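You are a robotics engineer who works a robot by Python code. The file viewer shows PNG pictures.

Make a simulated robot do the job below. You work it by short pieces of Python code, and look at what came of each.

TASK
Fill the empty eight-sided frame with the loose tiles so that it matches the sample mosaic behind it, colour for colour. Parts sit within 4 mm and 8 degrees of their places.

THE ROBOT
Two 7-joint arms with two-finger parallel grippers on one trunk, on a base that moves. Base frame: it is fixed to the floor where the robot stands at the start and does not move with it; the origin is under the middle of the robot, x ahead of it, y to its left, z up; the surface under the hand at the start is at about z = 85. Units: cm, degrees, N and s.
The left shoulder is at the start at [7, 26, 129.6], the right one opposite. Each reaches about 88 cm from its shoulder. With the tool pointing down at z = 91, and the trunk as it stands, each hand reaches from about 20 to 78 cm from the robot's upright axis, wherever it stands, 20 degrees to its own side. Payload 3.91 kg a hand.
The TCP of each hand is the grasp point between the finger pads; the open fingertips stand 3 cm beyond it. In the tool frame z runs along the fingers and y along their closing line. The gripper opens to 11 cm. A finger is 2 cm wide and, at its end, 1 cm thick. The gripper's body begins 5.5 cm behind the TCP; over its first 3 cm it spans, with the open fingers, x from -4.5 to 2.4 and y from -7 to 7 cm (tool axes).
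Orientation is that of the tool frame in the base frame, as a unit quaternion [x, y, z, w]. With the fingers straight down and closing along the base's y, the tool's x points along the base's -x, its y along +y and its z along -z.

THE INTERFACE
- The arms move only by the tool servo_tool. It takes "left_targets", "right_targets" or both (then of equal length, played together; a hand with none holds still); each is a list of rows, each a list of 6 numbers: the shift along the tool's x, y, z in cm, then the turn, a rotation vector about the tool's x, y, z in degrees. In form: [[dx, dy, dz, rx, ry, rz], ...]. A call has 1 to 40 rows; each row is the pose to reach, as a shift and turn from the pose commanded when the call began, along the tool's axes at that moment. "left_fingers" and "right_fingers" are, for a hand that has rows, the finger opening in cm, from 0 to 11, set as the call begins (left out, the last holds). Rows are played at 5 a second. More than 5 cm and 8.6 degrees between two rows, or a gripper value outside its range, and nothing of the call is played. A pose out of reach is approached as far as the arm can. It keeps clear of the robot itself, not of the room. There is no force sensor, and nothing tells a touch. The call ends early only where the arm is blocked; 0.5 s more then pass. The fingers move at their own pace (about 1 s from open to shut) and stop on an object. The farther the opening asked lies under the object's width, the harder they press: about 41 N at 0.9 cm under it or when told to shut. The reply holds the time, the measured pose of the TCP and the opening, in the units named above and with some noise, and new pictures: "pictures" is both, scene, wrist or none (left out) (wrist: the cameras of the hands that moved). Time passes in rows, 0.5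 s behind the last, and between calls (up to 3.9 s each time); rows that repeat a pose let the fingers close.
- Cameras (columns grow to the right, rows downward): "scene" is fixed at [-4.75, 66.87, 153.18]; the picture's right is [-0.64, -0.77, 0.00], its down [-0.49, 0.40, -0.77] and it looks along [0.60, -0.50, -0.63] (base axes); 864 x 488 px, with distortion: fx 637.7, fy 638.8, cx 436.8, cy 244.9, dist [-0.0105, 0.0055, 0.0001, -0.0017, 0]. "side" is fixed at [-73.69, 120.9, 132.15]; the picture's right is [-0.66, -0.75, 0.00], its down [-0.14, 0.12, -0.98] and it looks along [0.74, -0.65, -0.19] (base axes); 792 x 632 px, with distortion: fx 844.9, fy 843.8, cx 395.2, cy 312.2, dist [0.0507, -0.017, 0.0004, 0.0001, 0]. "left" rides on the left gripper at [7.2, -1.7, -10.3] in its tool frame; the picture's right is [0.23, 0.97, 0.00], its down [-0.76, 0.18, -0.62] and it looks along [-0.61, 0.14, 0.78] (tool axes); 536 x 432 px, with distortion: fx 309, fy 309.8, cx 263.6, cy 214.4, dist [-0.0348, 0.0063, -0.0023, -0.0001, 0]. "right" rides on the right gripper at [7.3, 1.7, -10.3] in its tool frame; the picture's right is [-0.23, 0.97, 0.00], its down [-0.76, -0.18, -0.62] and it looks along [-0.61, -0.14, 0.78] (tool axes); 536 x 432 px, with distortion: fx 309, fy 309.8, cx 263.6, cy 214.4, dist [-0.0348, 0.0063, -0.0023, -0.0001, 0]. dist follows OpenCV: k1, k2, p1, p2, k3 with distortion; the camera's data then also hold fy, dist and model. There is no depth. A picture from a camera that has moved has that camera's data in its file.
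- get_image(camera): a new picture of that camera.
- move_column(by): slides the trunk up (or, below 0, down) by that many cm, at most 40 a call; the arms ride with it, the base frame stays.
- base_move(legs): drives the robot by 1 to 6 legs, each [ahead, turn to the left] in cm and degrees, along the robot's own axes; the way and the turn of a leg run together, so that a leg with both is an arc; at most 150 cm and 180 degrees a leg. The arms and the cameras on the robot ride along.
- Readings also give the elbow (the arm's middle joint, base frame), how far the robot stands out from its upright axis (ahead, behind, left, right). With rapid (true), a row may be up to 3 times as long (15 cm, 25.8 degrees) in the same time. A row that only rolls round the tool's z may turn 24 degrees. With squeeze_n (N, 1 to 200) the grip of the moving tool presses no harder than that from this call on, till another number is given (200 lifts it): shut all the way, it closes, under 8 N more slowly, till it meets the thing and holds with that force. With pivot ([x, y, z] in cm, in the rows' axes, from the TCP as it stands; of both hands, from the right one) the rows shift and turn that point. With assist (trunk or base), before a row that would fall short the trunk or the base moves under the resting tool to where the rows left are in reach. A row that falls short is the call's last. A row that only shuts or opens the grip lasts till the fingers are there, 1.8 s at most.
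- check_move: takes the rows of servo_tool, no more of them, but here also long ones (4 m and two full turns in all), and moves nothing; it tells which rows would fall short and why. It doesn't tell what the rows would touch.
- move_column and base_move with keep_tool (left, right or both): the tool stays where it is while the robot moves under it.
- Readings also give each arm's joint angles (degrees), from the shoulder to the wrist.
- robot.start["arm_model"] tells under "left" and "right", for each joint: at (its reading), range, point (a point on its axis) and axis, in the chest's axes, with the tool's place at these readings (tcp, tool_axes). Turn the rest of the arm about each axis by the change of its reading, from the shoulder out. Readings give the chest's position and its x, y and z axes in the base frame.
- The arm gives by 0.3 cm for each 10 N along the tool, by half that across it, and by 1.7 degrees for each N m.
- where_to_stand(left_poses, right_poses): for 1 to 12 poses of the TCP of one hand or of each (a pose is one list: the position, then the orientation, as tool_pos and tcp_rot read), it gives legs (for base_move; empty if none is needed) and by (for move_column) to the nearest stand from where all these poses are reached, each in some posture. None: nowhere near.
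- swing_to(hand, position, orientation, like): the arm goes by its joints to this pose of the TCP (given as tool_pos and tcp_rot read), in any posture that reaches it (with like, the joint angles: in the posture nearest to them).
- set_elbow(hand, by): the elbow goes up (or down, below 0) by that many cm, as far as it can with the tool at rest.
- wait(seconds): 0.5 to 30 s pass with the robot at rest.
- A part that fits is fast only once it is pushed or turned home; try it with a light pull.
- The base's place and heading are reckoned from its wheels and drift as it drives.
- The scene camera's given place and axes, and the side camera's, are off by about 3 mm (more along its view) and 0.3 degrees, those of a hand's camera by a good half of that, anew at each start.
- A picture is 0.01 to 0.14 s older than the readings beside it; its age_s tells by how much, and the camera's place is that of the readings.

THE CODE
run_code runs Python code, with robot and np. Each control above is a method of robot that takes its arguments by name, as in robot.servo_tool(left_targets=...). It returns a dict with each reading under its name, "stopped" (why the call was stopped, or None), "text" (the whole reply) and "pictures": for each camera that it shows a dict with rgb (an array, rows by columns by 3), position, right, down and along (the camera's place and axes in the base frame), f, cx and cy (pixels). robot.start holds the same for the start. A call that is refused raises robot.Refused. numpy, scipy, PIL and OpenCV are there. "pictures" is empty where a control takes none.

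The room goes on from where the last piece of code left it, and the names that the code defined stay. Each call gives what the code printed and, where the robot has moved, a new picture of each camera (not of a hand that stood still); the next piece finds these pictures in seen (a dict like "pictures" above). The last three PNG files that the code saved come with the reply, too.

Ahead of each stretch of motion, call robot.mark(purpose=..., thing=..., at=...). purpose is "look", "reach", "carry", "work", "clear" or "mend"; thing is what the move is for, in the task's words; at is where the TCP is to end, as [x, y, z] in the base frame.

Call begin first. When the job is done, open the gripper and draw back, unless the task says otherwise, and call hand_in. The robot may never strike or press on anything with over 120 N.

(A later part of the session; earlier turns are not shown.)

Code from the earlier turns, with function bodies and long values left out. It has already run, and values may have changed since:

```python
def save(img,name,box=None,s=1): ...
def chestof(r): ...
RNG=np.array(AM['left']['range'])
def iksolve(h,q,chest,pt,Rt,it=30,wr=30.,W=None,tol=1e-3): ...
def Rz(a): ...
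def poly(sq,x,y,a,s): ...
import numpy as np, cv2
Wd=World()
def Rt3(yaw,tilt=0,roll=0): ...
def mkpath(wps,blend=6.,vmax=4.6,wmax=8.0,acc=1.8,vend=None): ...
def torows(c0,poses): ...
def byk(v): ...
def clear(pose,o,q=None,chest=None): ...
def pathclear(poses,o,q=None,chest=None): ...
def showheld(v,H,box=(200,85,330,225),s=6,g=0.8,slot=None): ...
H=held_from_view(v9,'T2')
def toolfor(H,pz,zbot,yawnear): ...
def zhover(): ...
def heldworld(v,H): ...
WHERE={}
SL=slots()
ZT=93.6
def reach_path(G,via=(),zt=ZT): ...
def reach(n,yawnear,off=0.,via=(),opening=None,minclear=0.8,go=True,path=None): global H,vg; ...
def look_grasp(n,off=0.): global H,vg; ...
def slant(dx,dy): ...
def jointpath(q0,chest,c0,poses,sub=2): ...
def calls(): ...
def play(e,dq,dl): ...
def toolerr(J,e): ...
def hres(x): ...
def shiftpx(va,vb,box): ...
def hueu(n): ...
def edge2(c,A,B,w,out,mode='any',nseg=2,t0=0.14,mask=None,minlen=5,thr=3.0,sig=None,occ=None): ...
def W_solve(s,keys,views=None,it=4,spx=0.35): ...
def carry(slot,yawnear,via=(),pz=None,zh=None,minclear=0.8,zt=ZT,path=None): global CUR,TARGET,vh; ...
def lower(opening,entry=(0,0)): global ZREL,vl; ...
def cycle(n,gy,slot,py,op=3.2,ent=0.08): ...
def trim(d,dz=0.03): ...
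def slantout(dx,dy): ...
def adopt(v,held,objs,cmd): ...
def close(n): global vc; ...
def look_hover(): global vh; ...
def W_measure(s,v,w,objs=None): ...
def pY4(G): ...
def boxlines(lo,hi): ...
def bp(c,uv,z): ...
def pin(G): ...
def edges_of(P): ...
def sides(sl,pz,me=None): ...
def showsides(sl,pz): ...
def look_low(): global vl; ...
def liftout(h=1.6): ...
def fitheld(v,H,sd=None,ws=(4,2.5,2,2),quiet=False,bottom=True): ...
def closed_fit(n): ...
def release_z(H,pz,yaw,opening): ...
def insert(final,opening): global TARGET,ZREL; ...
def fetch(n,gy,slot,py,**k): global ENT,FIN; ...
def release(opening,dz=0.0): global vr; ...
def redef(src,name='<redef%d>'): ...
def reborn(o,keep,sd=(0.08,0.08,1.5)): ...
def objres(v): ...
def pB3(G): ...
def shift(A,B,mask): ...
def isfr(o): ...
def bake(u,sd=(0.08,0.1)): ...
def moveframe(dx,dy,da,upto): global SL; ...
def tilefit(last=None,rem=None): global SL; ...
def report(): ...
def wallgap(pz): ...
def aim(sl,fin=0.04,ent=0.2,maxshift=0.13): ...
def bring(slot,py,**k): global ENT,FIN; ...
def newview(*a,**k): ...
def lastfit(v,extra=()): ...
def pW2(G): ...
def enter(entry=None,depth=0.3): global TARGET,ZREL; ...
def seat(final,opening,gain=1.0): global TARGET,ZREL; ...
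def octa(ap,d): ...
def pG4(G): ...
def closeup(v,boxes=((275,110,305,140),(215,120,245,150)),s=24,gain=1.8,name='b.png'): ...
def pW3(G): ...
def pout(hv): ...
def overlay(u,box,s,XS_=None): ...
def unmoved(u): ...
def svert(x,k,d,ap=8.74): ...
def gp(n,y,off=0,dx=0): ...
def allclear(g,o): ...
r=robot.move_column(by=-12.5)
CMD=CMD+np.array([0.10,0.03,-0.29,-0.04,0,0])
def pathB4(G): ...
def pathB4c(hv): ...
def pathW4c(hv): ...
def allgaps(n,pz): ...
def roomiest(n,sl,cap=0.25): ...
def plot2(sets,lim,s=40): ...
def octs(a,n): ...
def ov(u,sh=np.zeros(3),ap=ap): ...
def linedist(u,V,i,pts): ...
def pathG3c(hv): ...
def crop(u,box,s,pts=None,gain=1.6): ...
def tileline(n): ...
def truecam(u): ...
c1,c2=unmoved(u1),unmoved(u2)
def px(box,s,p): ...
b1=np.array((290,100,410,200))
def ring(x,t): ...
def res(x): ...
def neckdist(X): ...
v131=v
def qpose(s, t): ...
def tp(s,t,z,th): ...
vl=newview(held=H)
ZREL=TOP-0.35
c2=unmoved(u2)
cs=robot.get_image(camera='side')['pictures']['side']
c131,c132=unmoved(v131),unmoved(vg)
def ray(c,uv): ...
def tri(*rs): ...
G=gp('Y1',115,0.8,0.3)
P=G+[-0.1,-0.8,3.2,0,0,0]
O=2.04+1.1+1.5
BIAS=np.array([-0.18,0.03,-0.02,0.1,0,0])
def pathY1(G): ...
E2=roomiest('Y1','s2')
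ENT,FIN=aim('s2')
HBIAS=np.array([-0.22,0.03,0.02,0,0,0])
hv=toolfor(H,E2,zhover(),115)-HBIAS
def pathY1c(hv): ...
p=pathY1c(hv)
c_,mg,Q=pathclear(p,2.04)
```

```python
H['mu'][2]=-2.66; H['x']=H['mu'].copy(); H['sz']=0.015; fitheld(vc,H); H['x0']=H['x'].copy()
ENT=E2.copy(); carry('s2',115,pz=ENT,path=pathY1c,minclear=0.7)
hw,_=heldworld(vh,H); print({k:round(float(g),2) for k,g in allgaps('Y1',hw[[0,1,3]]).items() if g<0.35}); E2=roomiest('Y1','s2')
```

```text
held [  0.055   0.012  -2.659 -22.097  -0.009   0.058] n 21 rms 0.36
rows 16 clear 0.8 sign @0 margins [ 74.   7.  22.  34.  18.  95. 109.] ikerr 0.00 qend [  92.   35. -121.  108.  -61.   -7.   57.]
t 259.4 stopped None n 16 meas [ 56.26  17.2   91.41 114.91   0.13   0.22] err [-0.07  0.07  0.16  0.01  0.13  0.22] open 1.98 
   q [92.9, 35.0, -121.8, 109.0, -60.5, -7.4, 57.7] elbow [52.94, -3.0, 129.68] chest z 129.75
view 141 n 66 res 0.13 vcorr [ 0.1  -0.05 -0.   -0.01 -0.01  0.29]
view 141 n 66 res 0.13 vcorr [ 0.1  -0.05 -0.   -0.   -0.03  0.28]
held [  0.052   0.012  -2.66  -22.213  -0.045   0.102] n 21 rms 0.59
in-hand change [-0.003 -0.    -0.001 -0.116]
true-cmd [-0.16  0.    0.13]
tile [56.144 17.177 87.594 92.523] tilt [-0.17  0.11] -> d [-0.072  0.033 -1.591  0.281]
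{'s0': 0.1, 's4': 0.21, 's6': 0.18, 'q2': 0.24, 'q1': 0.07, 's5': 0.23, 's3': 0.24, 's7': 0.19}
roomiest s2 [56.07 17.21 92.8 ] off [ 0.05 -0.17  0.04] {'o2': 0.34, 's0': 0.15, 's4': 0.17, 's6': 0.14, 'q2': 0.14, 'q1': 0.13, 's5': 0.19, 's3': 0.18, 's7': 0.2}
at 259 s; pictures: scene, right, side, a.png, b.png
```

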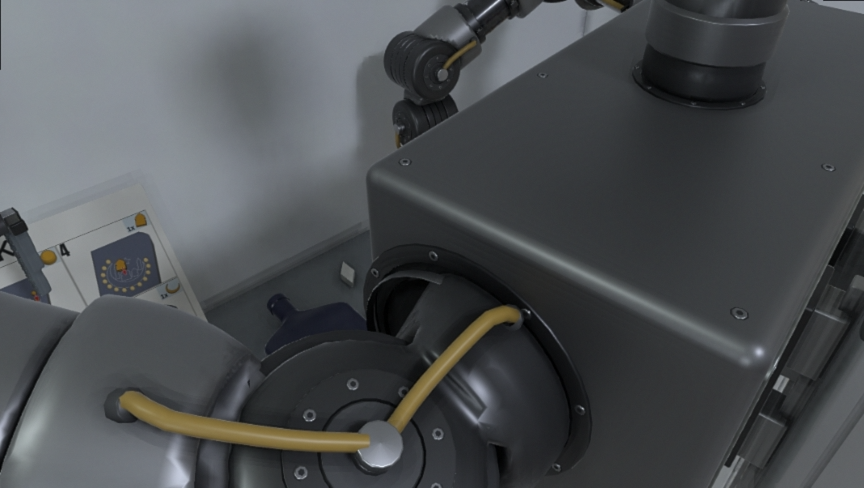

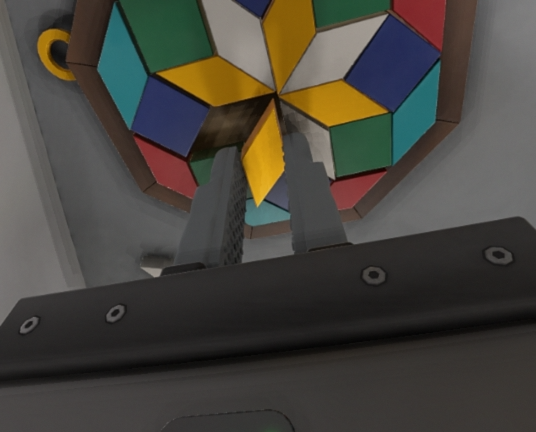

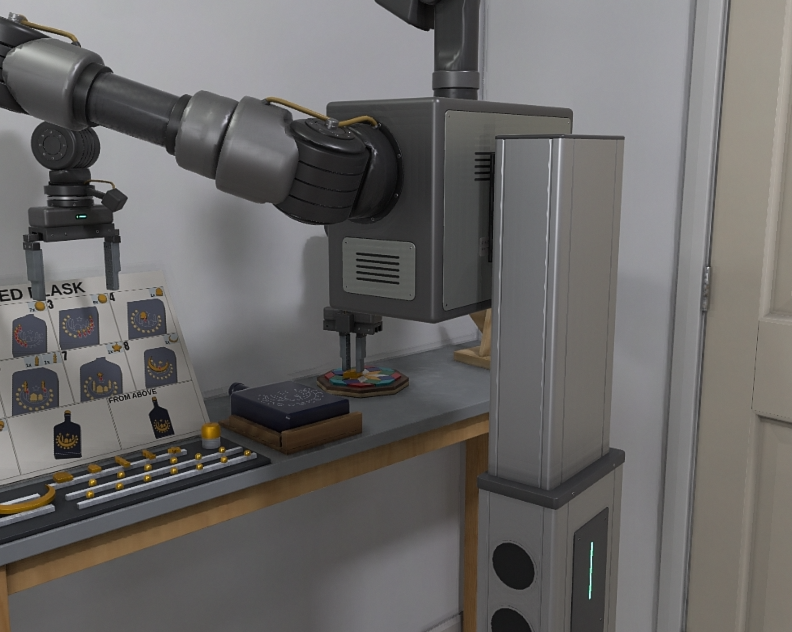

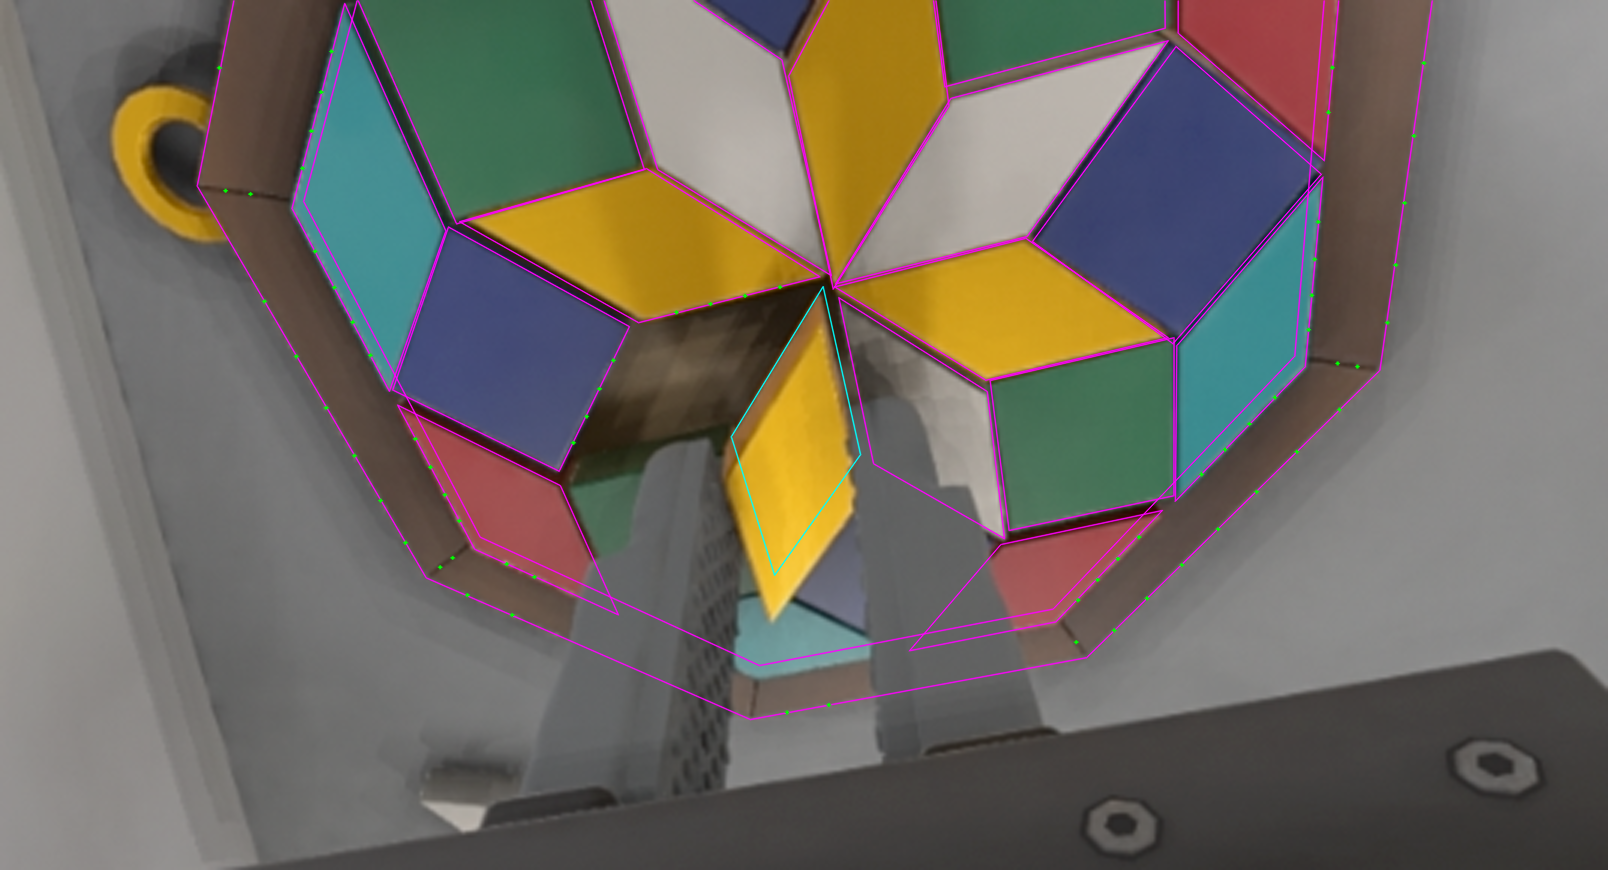

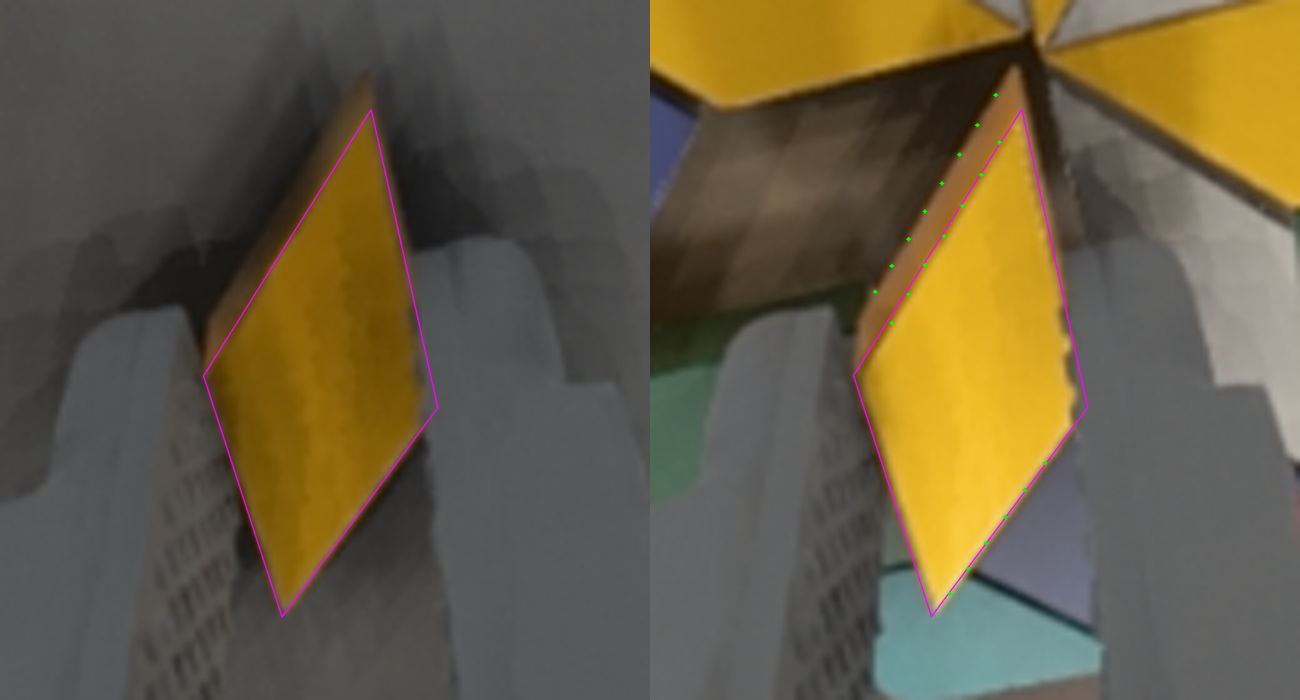

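```python
EB=np.array([-0.22,0.02,0.05])
d=enter(ENT)
hw,_=heldworld(vl,H); print({k:round(float(g),2) for k,g in allgaps('Y1',hw[[0,1,3]]).items() if g<0.35})
showsides('q2',Wd.p[WHERE['q2']]); print(wallgap(Wd.p[WHERE['q2']]))
```

```text
tile [56.144 17.177 87.594 92.523] tilt [-0.17  0.11] -> d [-0.072  0.033 -0.464  0.281]
hover err [-0.15 -0.    0.13 -0.22] pred [-0.18  0.    0.09 -0.18]
t 260.6 stopped None n 4 meas [ 56.14  17.2   90.73 114.91   0.13   0.22] err [-0.15  0.04  0.21 -0.23  0.13  0.22] open 1.98 
   q [91.8, 34.7, -121.9, 108.4, -60.0, -8.0, 57.4] elbow [52.95, -2.59, 129.26] chest z 129.76
view 142 n 66 res 0.13 vcorr [ 0.1  -0.04  0.06 -0.02 -0.06  0.28]
view 142 n 66 res 0.13 vcorr [ 0.1  -0.04  0.06 -0.02 -0.06  0.28]
true-cmd [-0.23  0.03  0.13]
in-hand vs hover [-0.001 -0.    -0.     0.022  0.003 -0.004]
tile [56.027 17.236 86.872 92.512] tilt [-0.17  0.1 ] -> d [ 0.045 -0.026 -0.042  0.291]
   sides [('q2', [0.11, 0.11]), ('s3', [0.16, 0.15]), None, ('q1', [0.16, 0.15])]
{'o2': 0.31, 's0': 0.2, 's4': 0.13, 's6': 0.1, 'q2': 0.11, 'q1': 0.15, 's5': 0.15, 's3': 0.15, 's7': 0.21}
   sides [('s3', [0.14, 0.14]), None, ('o2', [0.13, 0.11]), ('o3', [0.16, 0.12])]
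(np.float64(0.1254362587299629), array([-0.43,  0.9 ]))
at 261 s; pictures: scene, right, side, a.png, b.png
```

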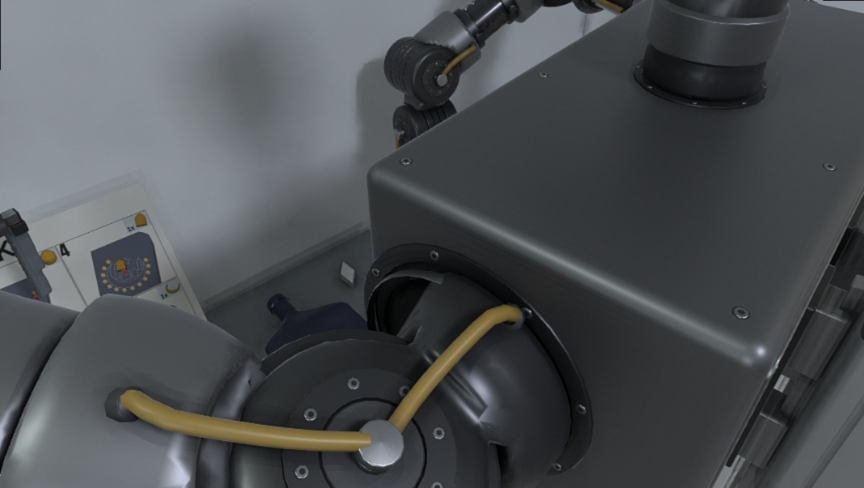

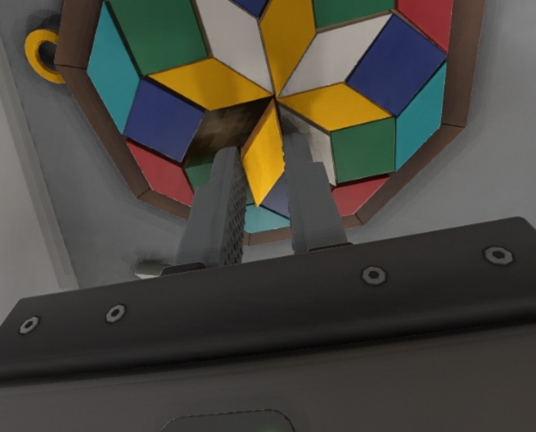

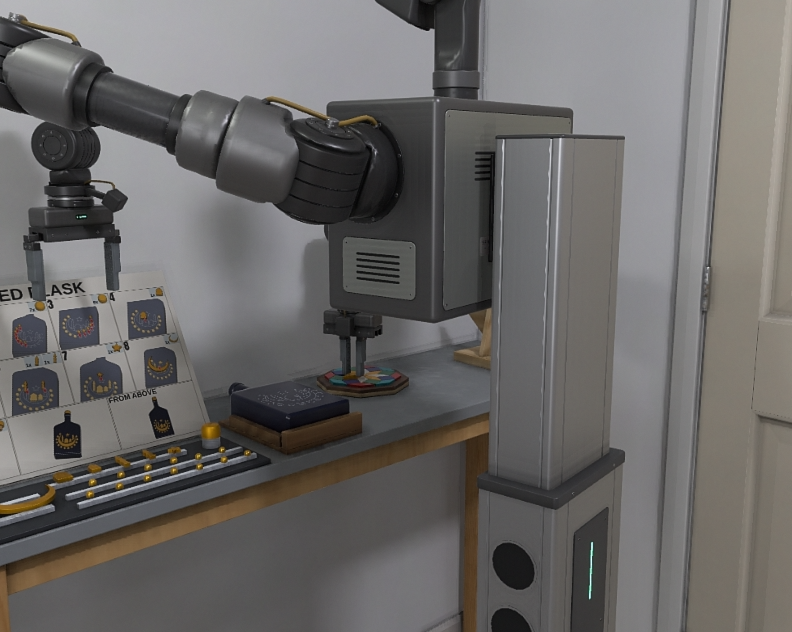

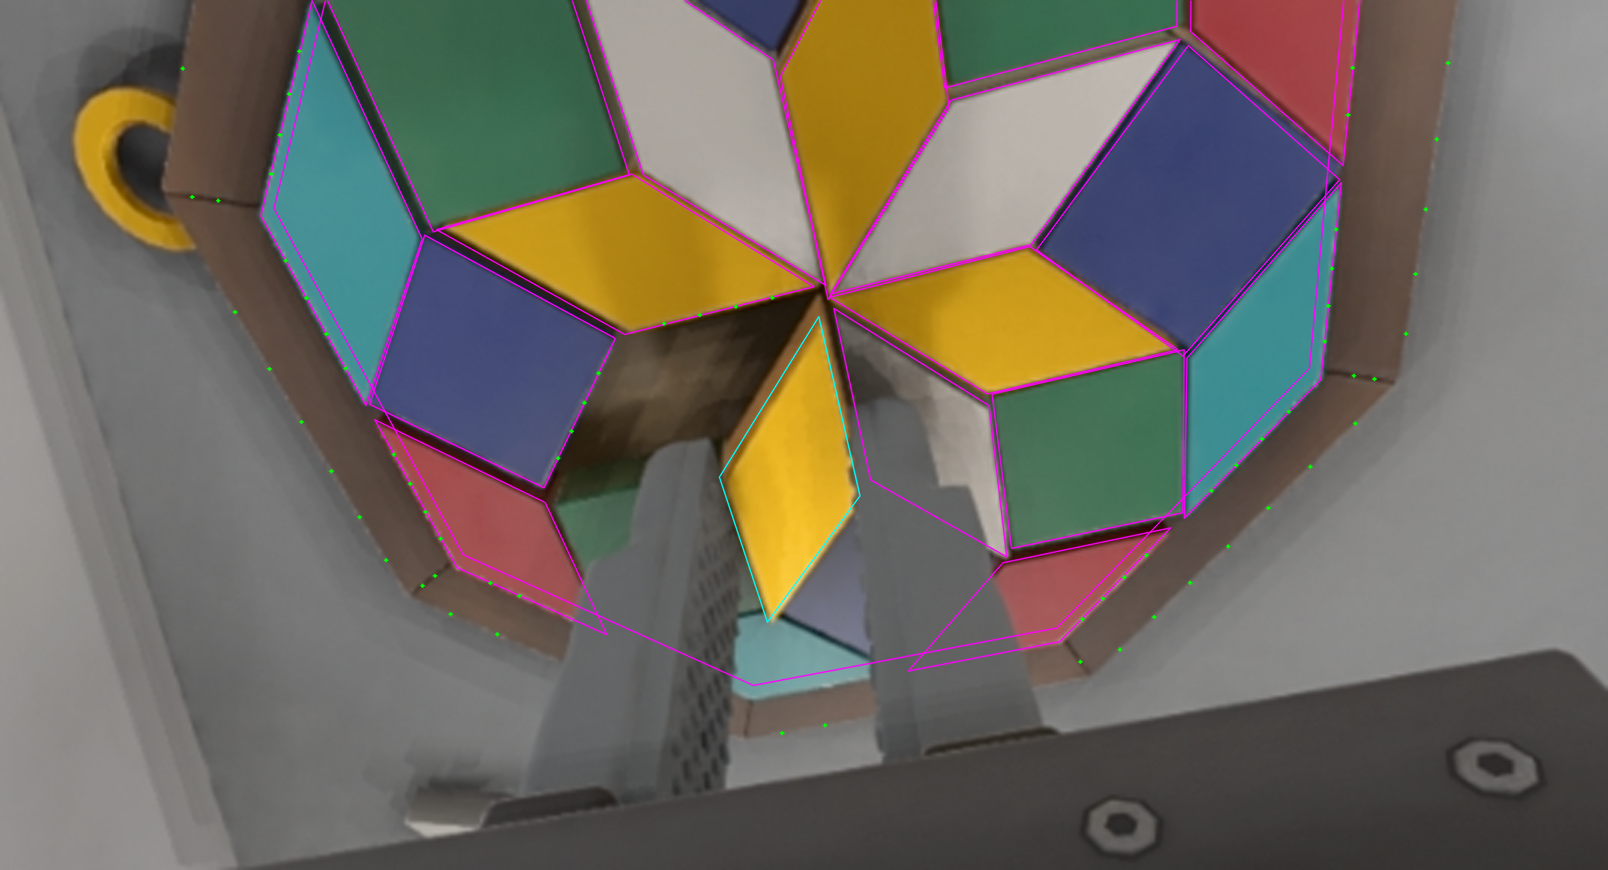

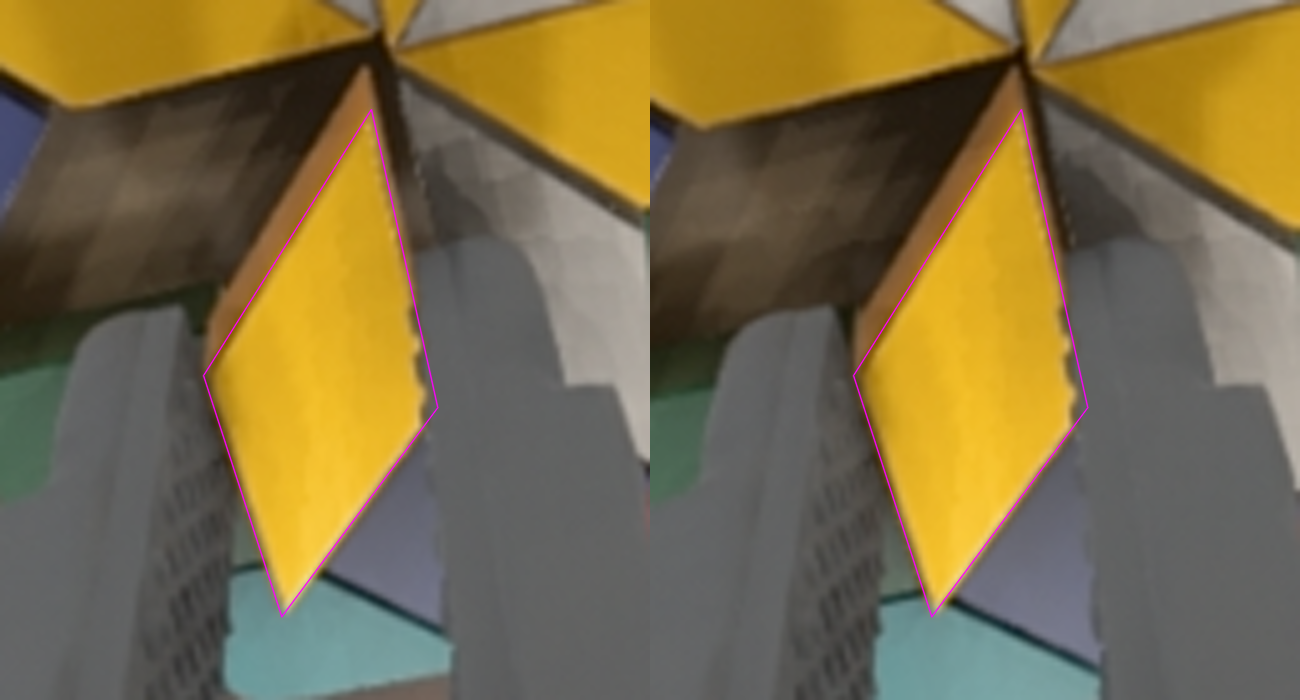

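```python
F2=hw[[0,1,3]].copy(); F2[:2]+=0.085*np.array([-0.43,0.9]); showsides('s2',F2)
d=seat(F2,2.7); print('drop',ZREL-Wd.p['fz'][1])
```

```text
sides [('q2', [0.04, 0.05]), ('s3', [0.15, 0.15]), None, ('q1', [0.16, 0.16])]
tile [56.027 17.236 86.872 92.512] tilt [-0.17  0.1 ] -> d [-0.037  0.076 -0.399  0.   ]
t 261.5 stopped None n 3 meas [ 56.13  17.19  90.22 114.91   0.1    0.06] err [-0.12 -0.05  0.09 -0.23  0.1   0.06] open 1.98 
   q [91.3, 34.6, -122.0, 107.9, -59.7, -8.3, 57.1] elbow [53.23, -2.75, 128.84] chest z 129.76
view 143 n 66 res 0.12 vcorr [ 0.07  0.03  0.   -0.01 -0.06  0.21]
view 143 n 66 res 0.12 vcorr [ 0.07  0.03  0.   -0.01 -0.06  0.21]
true-cmd [-0.19 -0.04  0.11]
in-hand vs hover [-0.002 -0.     0.     0.03   0.006 -0.007]
tile [56.037 17.24  86.448 92.532] tilt [-0.14  0.11] -> d [-0.047  0.072  0.026 -0.02 ]
   sides [('q2', [0.11, 0.12]), ('s3', [0.17, 0.17]), None, ('q1', [0.15, 0.14])]
drop 0.4701503635575648
at 261 s; pictures: scene, right, side, a.png, b.png
```

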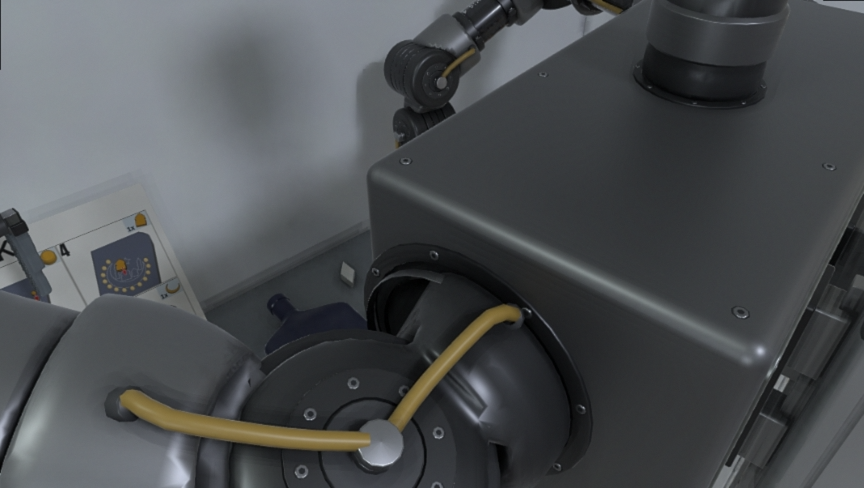

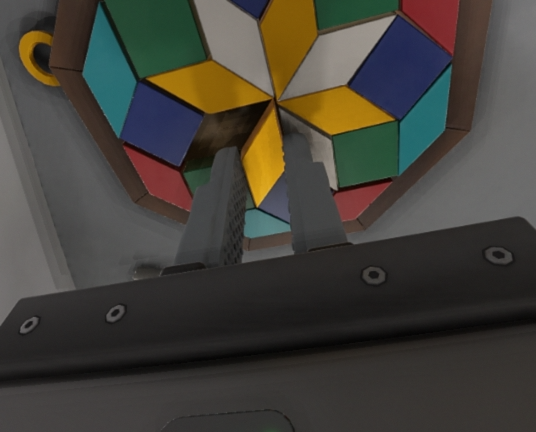

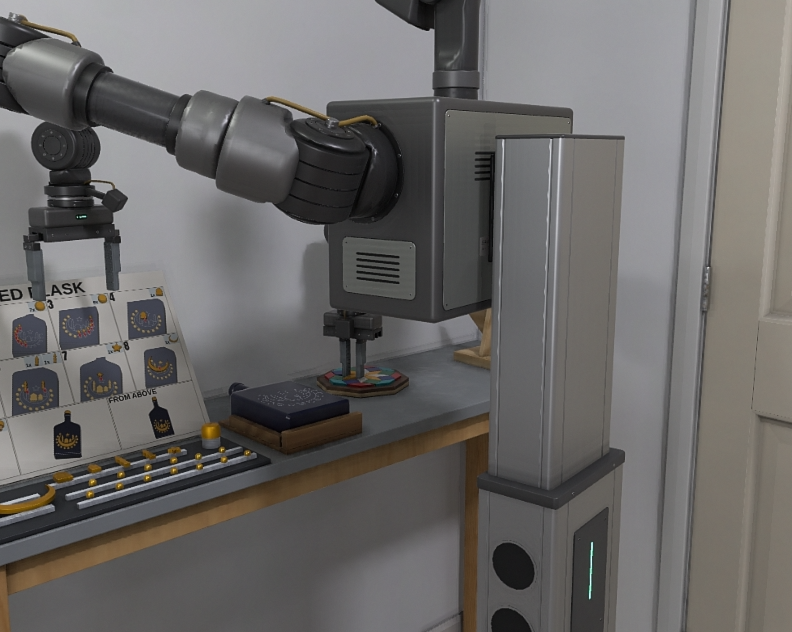

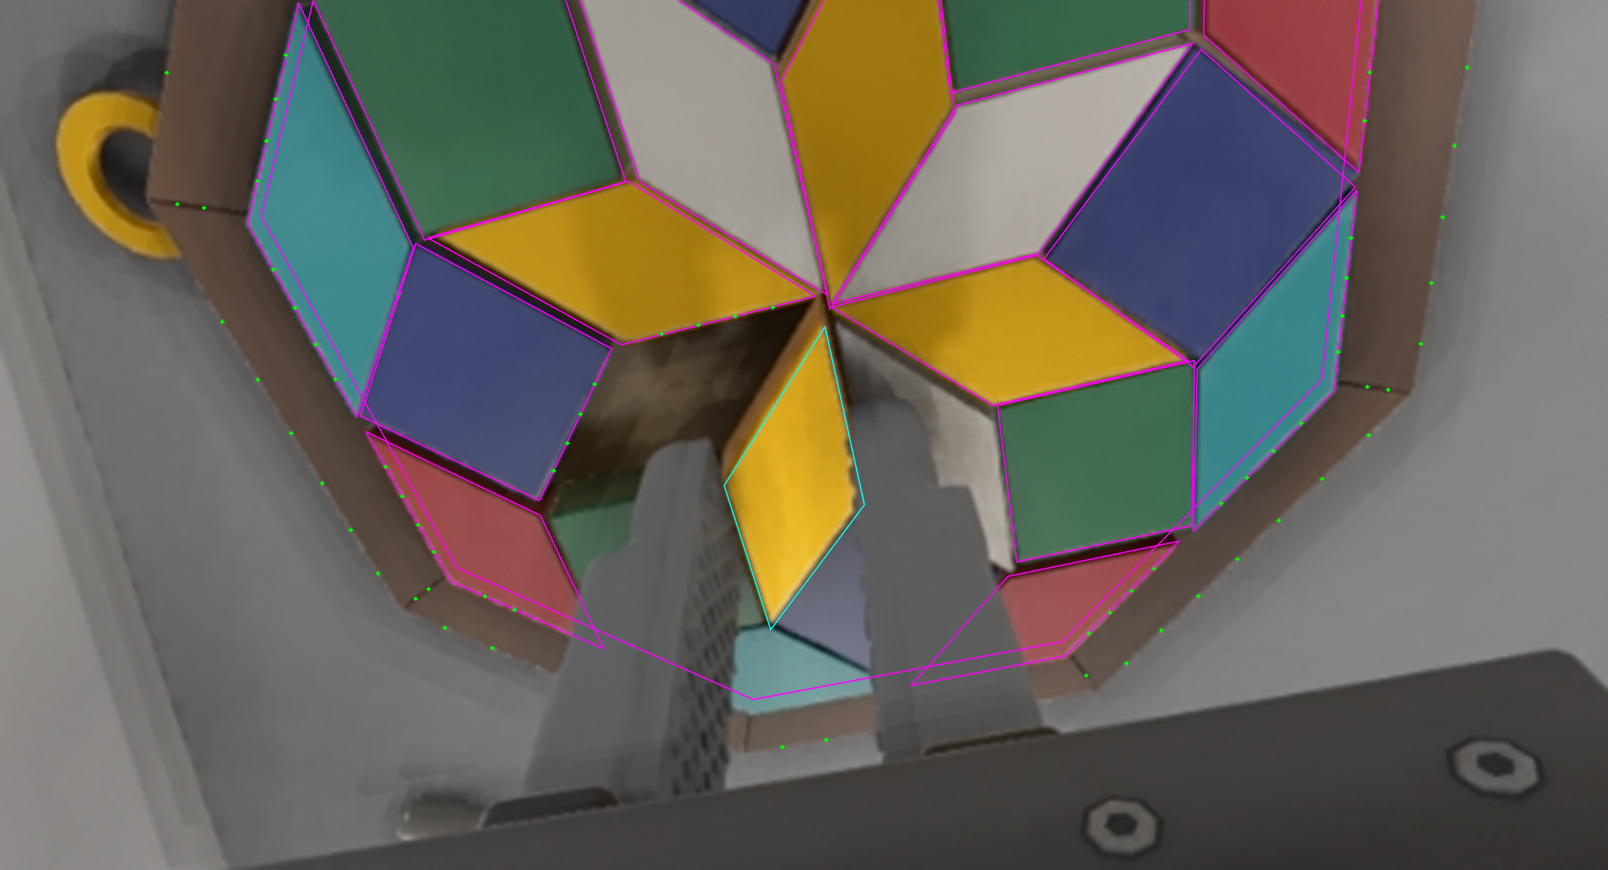

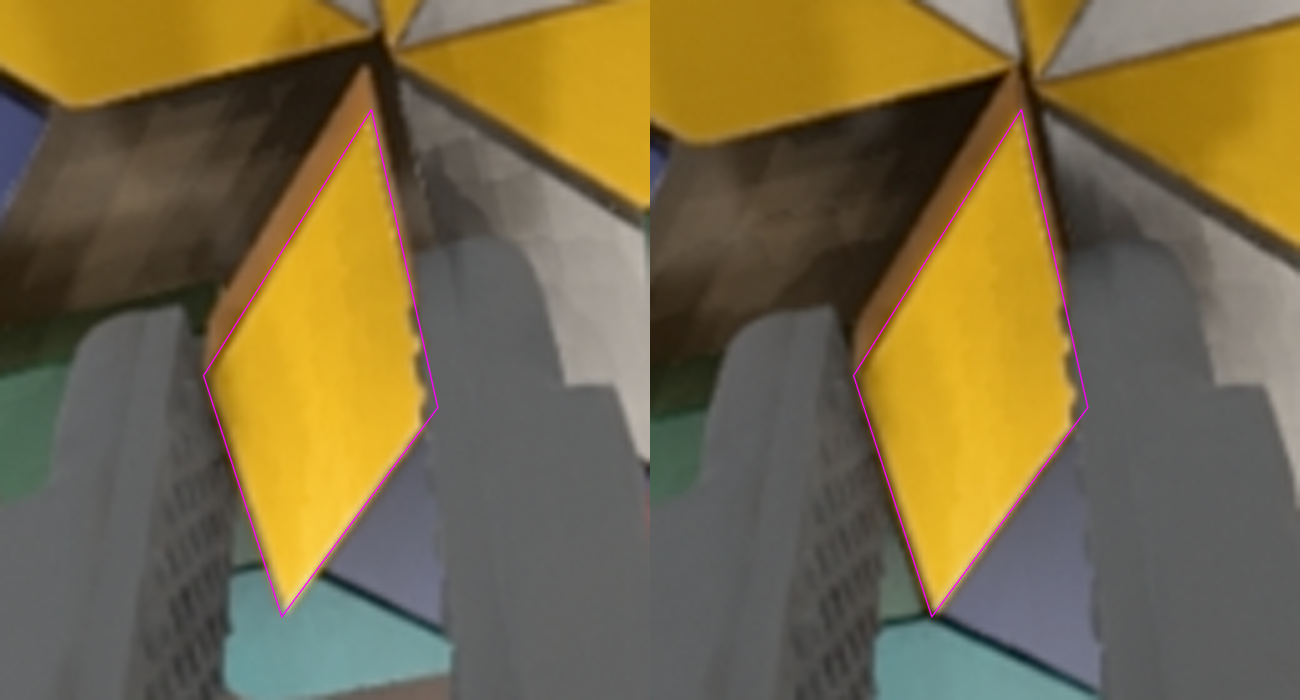

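```python
d=trim(np.r_[-0.07,0.07,0,0],dz=0.03); hw,_=heldworld(vl,H); showsides('s2',hw[[0,1,3]])
```

```text
t 262.1 stopped None n 3 meas [ 55.9   17.19  90.25 114.91   0.13   0.22] err [-0.28 -0.12  0.09 -0.23  0.13  0.22] open 1.98 
   q [91.3, 34.6, -121.9, 108.1, -59.8, -8.5, 57.4] elbow [52.79, -2.73, 128.88] chest z 129.76
view 144 n 63 res 0.11 vcorr [-0.06  0.07  0.04 -0.04 -0.12  0.26]
view 144 n 63 res 0.11 vcorr [-0.06  0.07  0.04 -0.04 -0.12  0.26]
true-cmd [-0.22 -0.02  0.11]
in-hand vs hover [-0.003 -0.    -0.     0.023  0.007 -0.008]
tile [55.944 17.333 86.481 92.486] tilt [-0.24  0.05] -> d [ 0.046 -0.021 -0.008  0.026]
   sides [('q2', [-0.0, -0.0]), ('s3', [0.12, 0.12]), None, ('q1', [0.19, 0.19])]
at 262 s; pictures: scene, side, a.png, b.png
```

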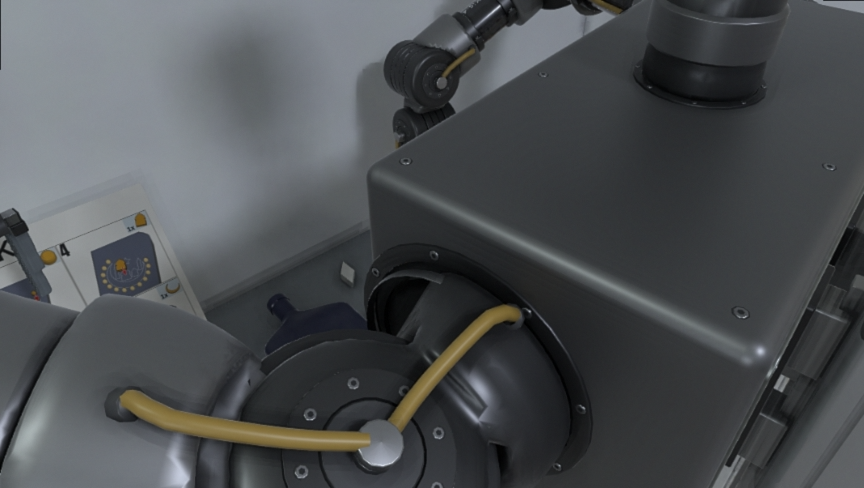

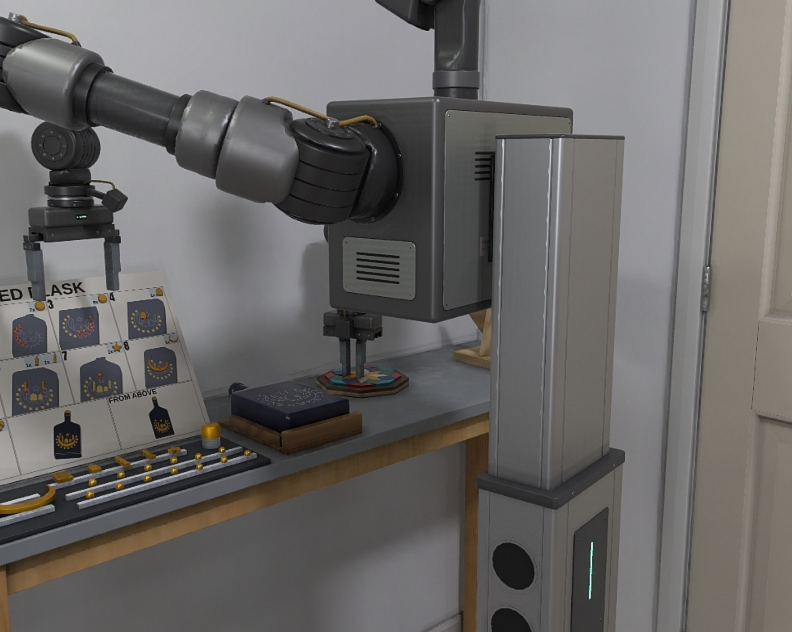

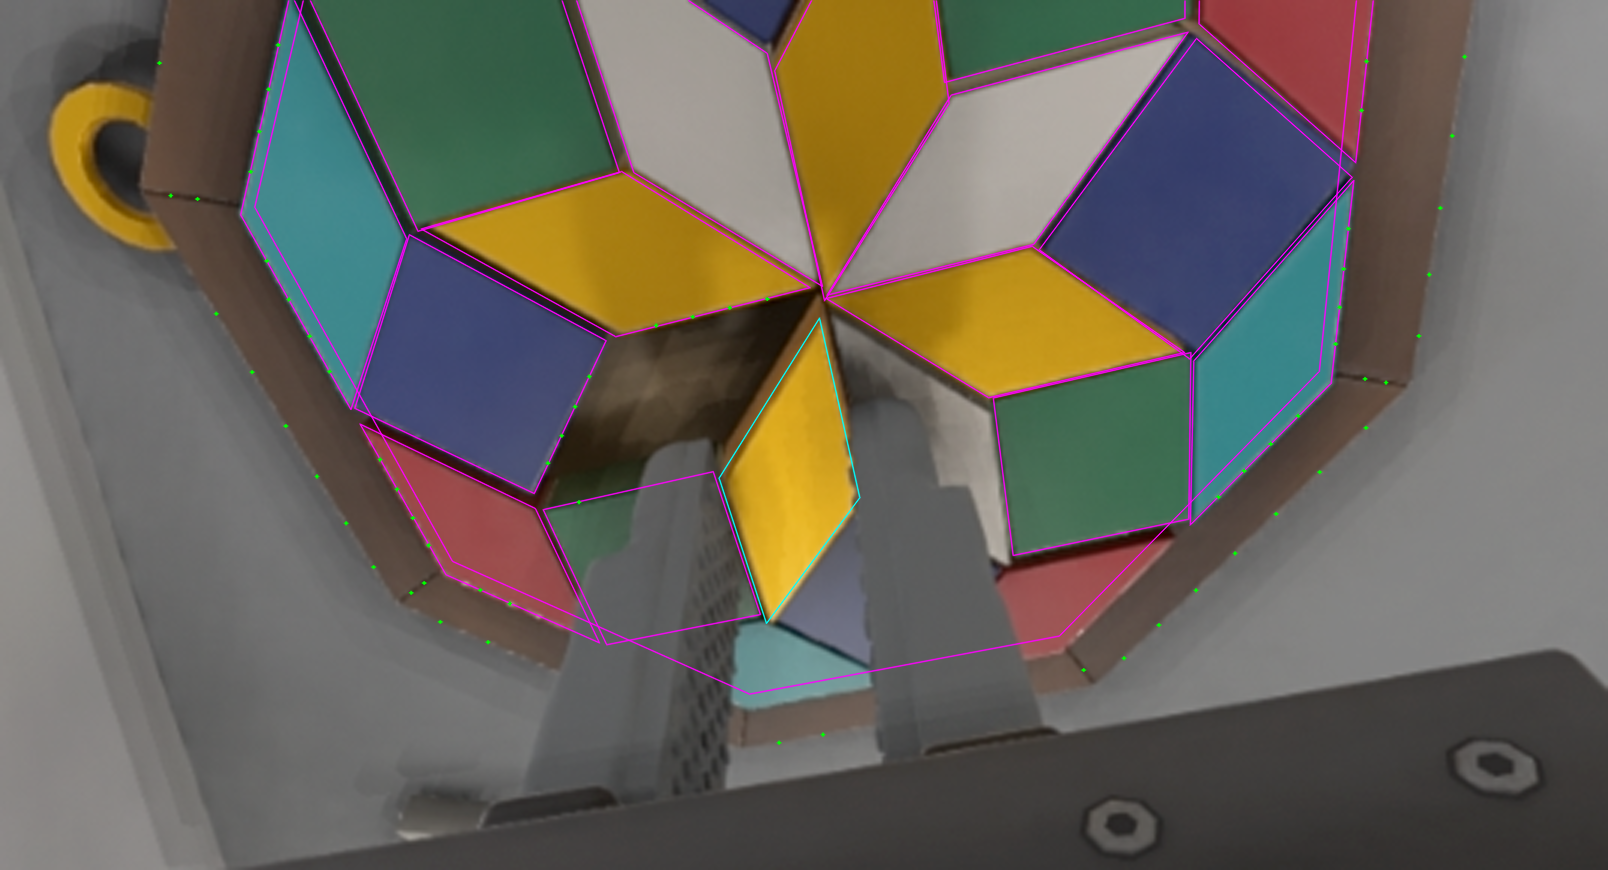

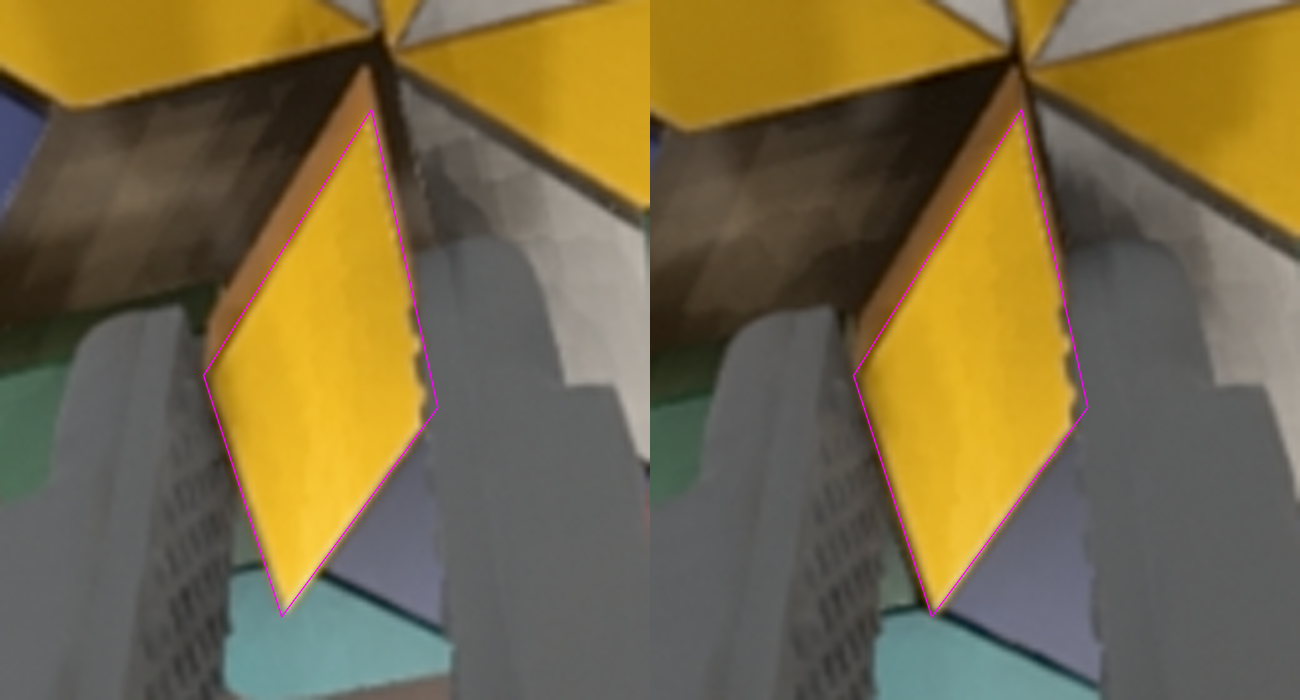

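```python
release(2.7)
showsides('s1',SL['s1'][1]); E1=roomiest('W1','s1')
print(Wd.p['W1'])
for yaw,py in ((4.4,70),(139.4,25),(139.4,205),(184,250)):
    for off in (0,0.4):
        g=gp('W1',yaw,off,0); print(yaw,off,g[:4].round(1),allclear(g,3.2+2*off))
    p=reach_path(gp('W1',yaw,0,0)); c_,mg,Q=pathclear(p,3.2)
    hv=np.r_[E1[:2],91.3,py+0.26,0,0]; p2=mkpath([p[-1],np.r_[p[-1][:2],ZT,p[-1][3:]],np.r_[hv[:2],ZT,hv[3:]],hv]); 
    q=Q[-1,:7]; cl=[]
    for pp in p2:
        q,e,er,pts=iksolve('right',q,chestof(r),pp[:3],Rt3(*pp[3:]),it=15); cl.append(clear(pp,2.04,q,chestof(r)))
    print('   carry rows',len(p2),min(cl),q.round(0))
```

```text
t 262.7 stopped None n 1 meas [ 55.89  17.15  90.22 115.32   0.19   0.12] err [-0.29 -0.16  0.06  0.18  0.19  0.12] open 2.65 
   q [91.3, 34.6, -121.9, 108.1, -59.8, -8.4, 57.0] elbow [52.79, -2.73, 128.88] chest z 129.76
view 145 n 63 res 0.12 vcorr [-0.06  0.07  0.04 -0.07 -0.16  0.27]
view 145 n 69 res 0.13 vcorr [-0.06  0.07  0.04 -0.07 -0.16  0.27]
placed Y1f s2 moved at release [-0.046  0.017  0.311] off slot [-0.123 -0.028  0.038]
   sides [('q2', [-0.07, -0.05]), ('s3', [0.09, 0.1]), None, ('q1', [0.22, 0.24])]
   sides [('q1', [0.11, 0.12]), ('s2', [0.2, 0.2]), ('s0', [0.26, 0.26]), ('q0', [0.22, 0.2])]
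roomiest s1 [58.05 16.58 48.07] off [ 0.01 -0.08  0.31] {'o1': 0.23, 's0': 0.17, 's4': 0.2, 's6': 0.22, 'q1': 0.17, 's5': 0.18, 's3': 0.34, 's7': 0.27, 'q0': 0.17, 's2': 0.24}
[ 60.63  29.65 -18.1 ]
4.4 0 [60.6 29.6 88.9  4.4] {}
4.4 0.4 [60.6 30.  88.9  4.4] {}
rows 20 clear 3.0 arm_neck @0 margins [ 75.  40.  25.  34.  11. 108.   6.] ikerr 0.00 qend [  83.   17. -108.   85.  -69.   -5.  164.]
   carry rows 12 (np.float64(3.0), 'arm_neck') [  90.   36. -117.  105.  -64.   -6.   98.]
139.4 0 [ 60.6  29.6  88.9 139.4] {}
139.4 0.4 [ 60.4  29.3  88.9 139.4] {}
rows 9 clear 3.0 backwall @6 margins [ 75.  38.  25.  34.  22. 108. 114.] ikerr 0.00 qend [  90.   15. -122.   87.  -58.    1.   35.]
   carry rows 18 (np.float64(2.966382709969267), 'backwall') [  86.   38. -110.  104.  -69.   -8.  141.]
139.4 0 [ 60.6  29.6  88.9 139.4] {}
139.4 0.4 [ 60.4  29.3  88.9 139.4] {}
rows 9 clear 3.0 backwall @6 margins [ 75.  38.  25.  34.  22. 108. 114.] ikerr 0.00 qend [  90.   15. -122.   87.  -58.    1.   35.]
   carry rows 12 (np.float64(1.4246194424979137), 'backwall') [  99.   31. -134.  106.  -50.   -2.  -33.]
184 0 [ 60.6  29.6  88.9 184.4] {'backwall': -0.4}
184 0.4 [ 60.7  29.2  88.9 184.4] {'backwall': -0.42}
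rows 15 clear -0.4 backwall @12 margins [ 73.  36.  20.  34.  22. 108. 115.] ikerr 0.00 qend [  92.   13. -127.   88.  -54.    3.   -8.]
   carry rows 12 (np.float64(-0.3993342698414324), 'backwall') [ 102.   28. -140.  106.  -44.   -1.  -76.]
at 263 s; pictures: scene, right, side, c.png
```

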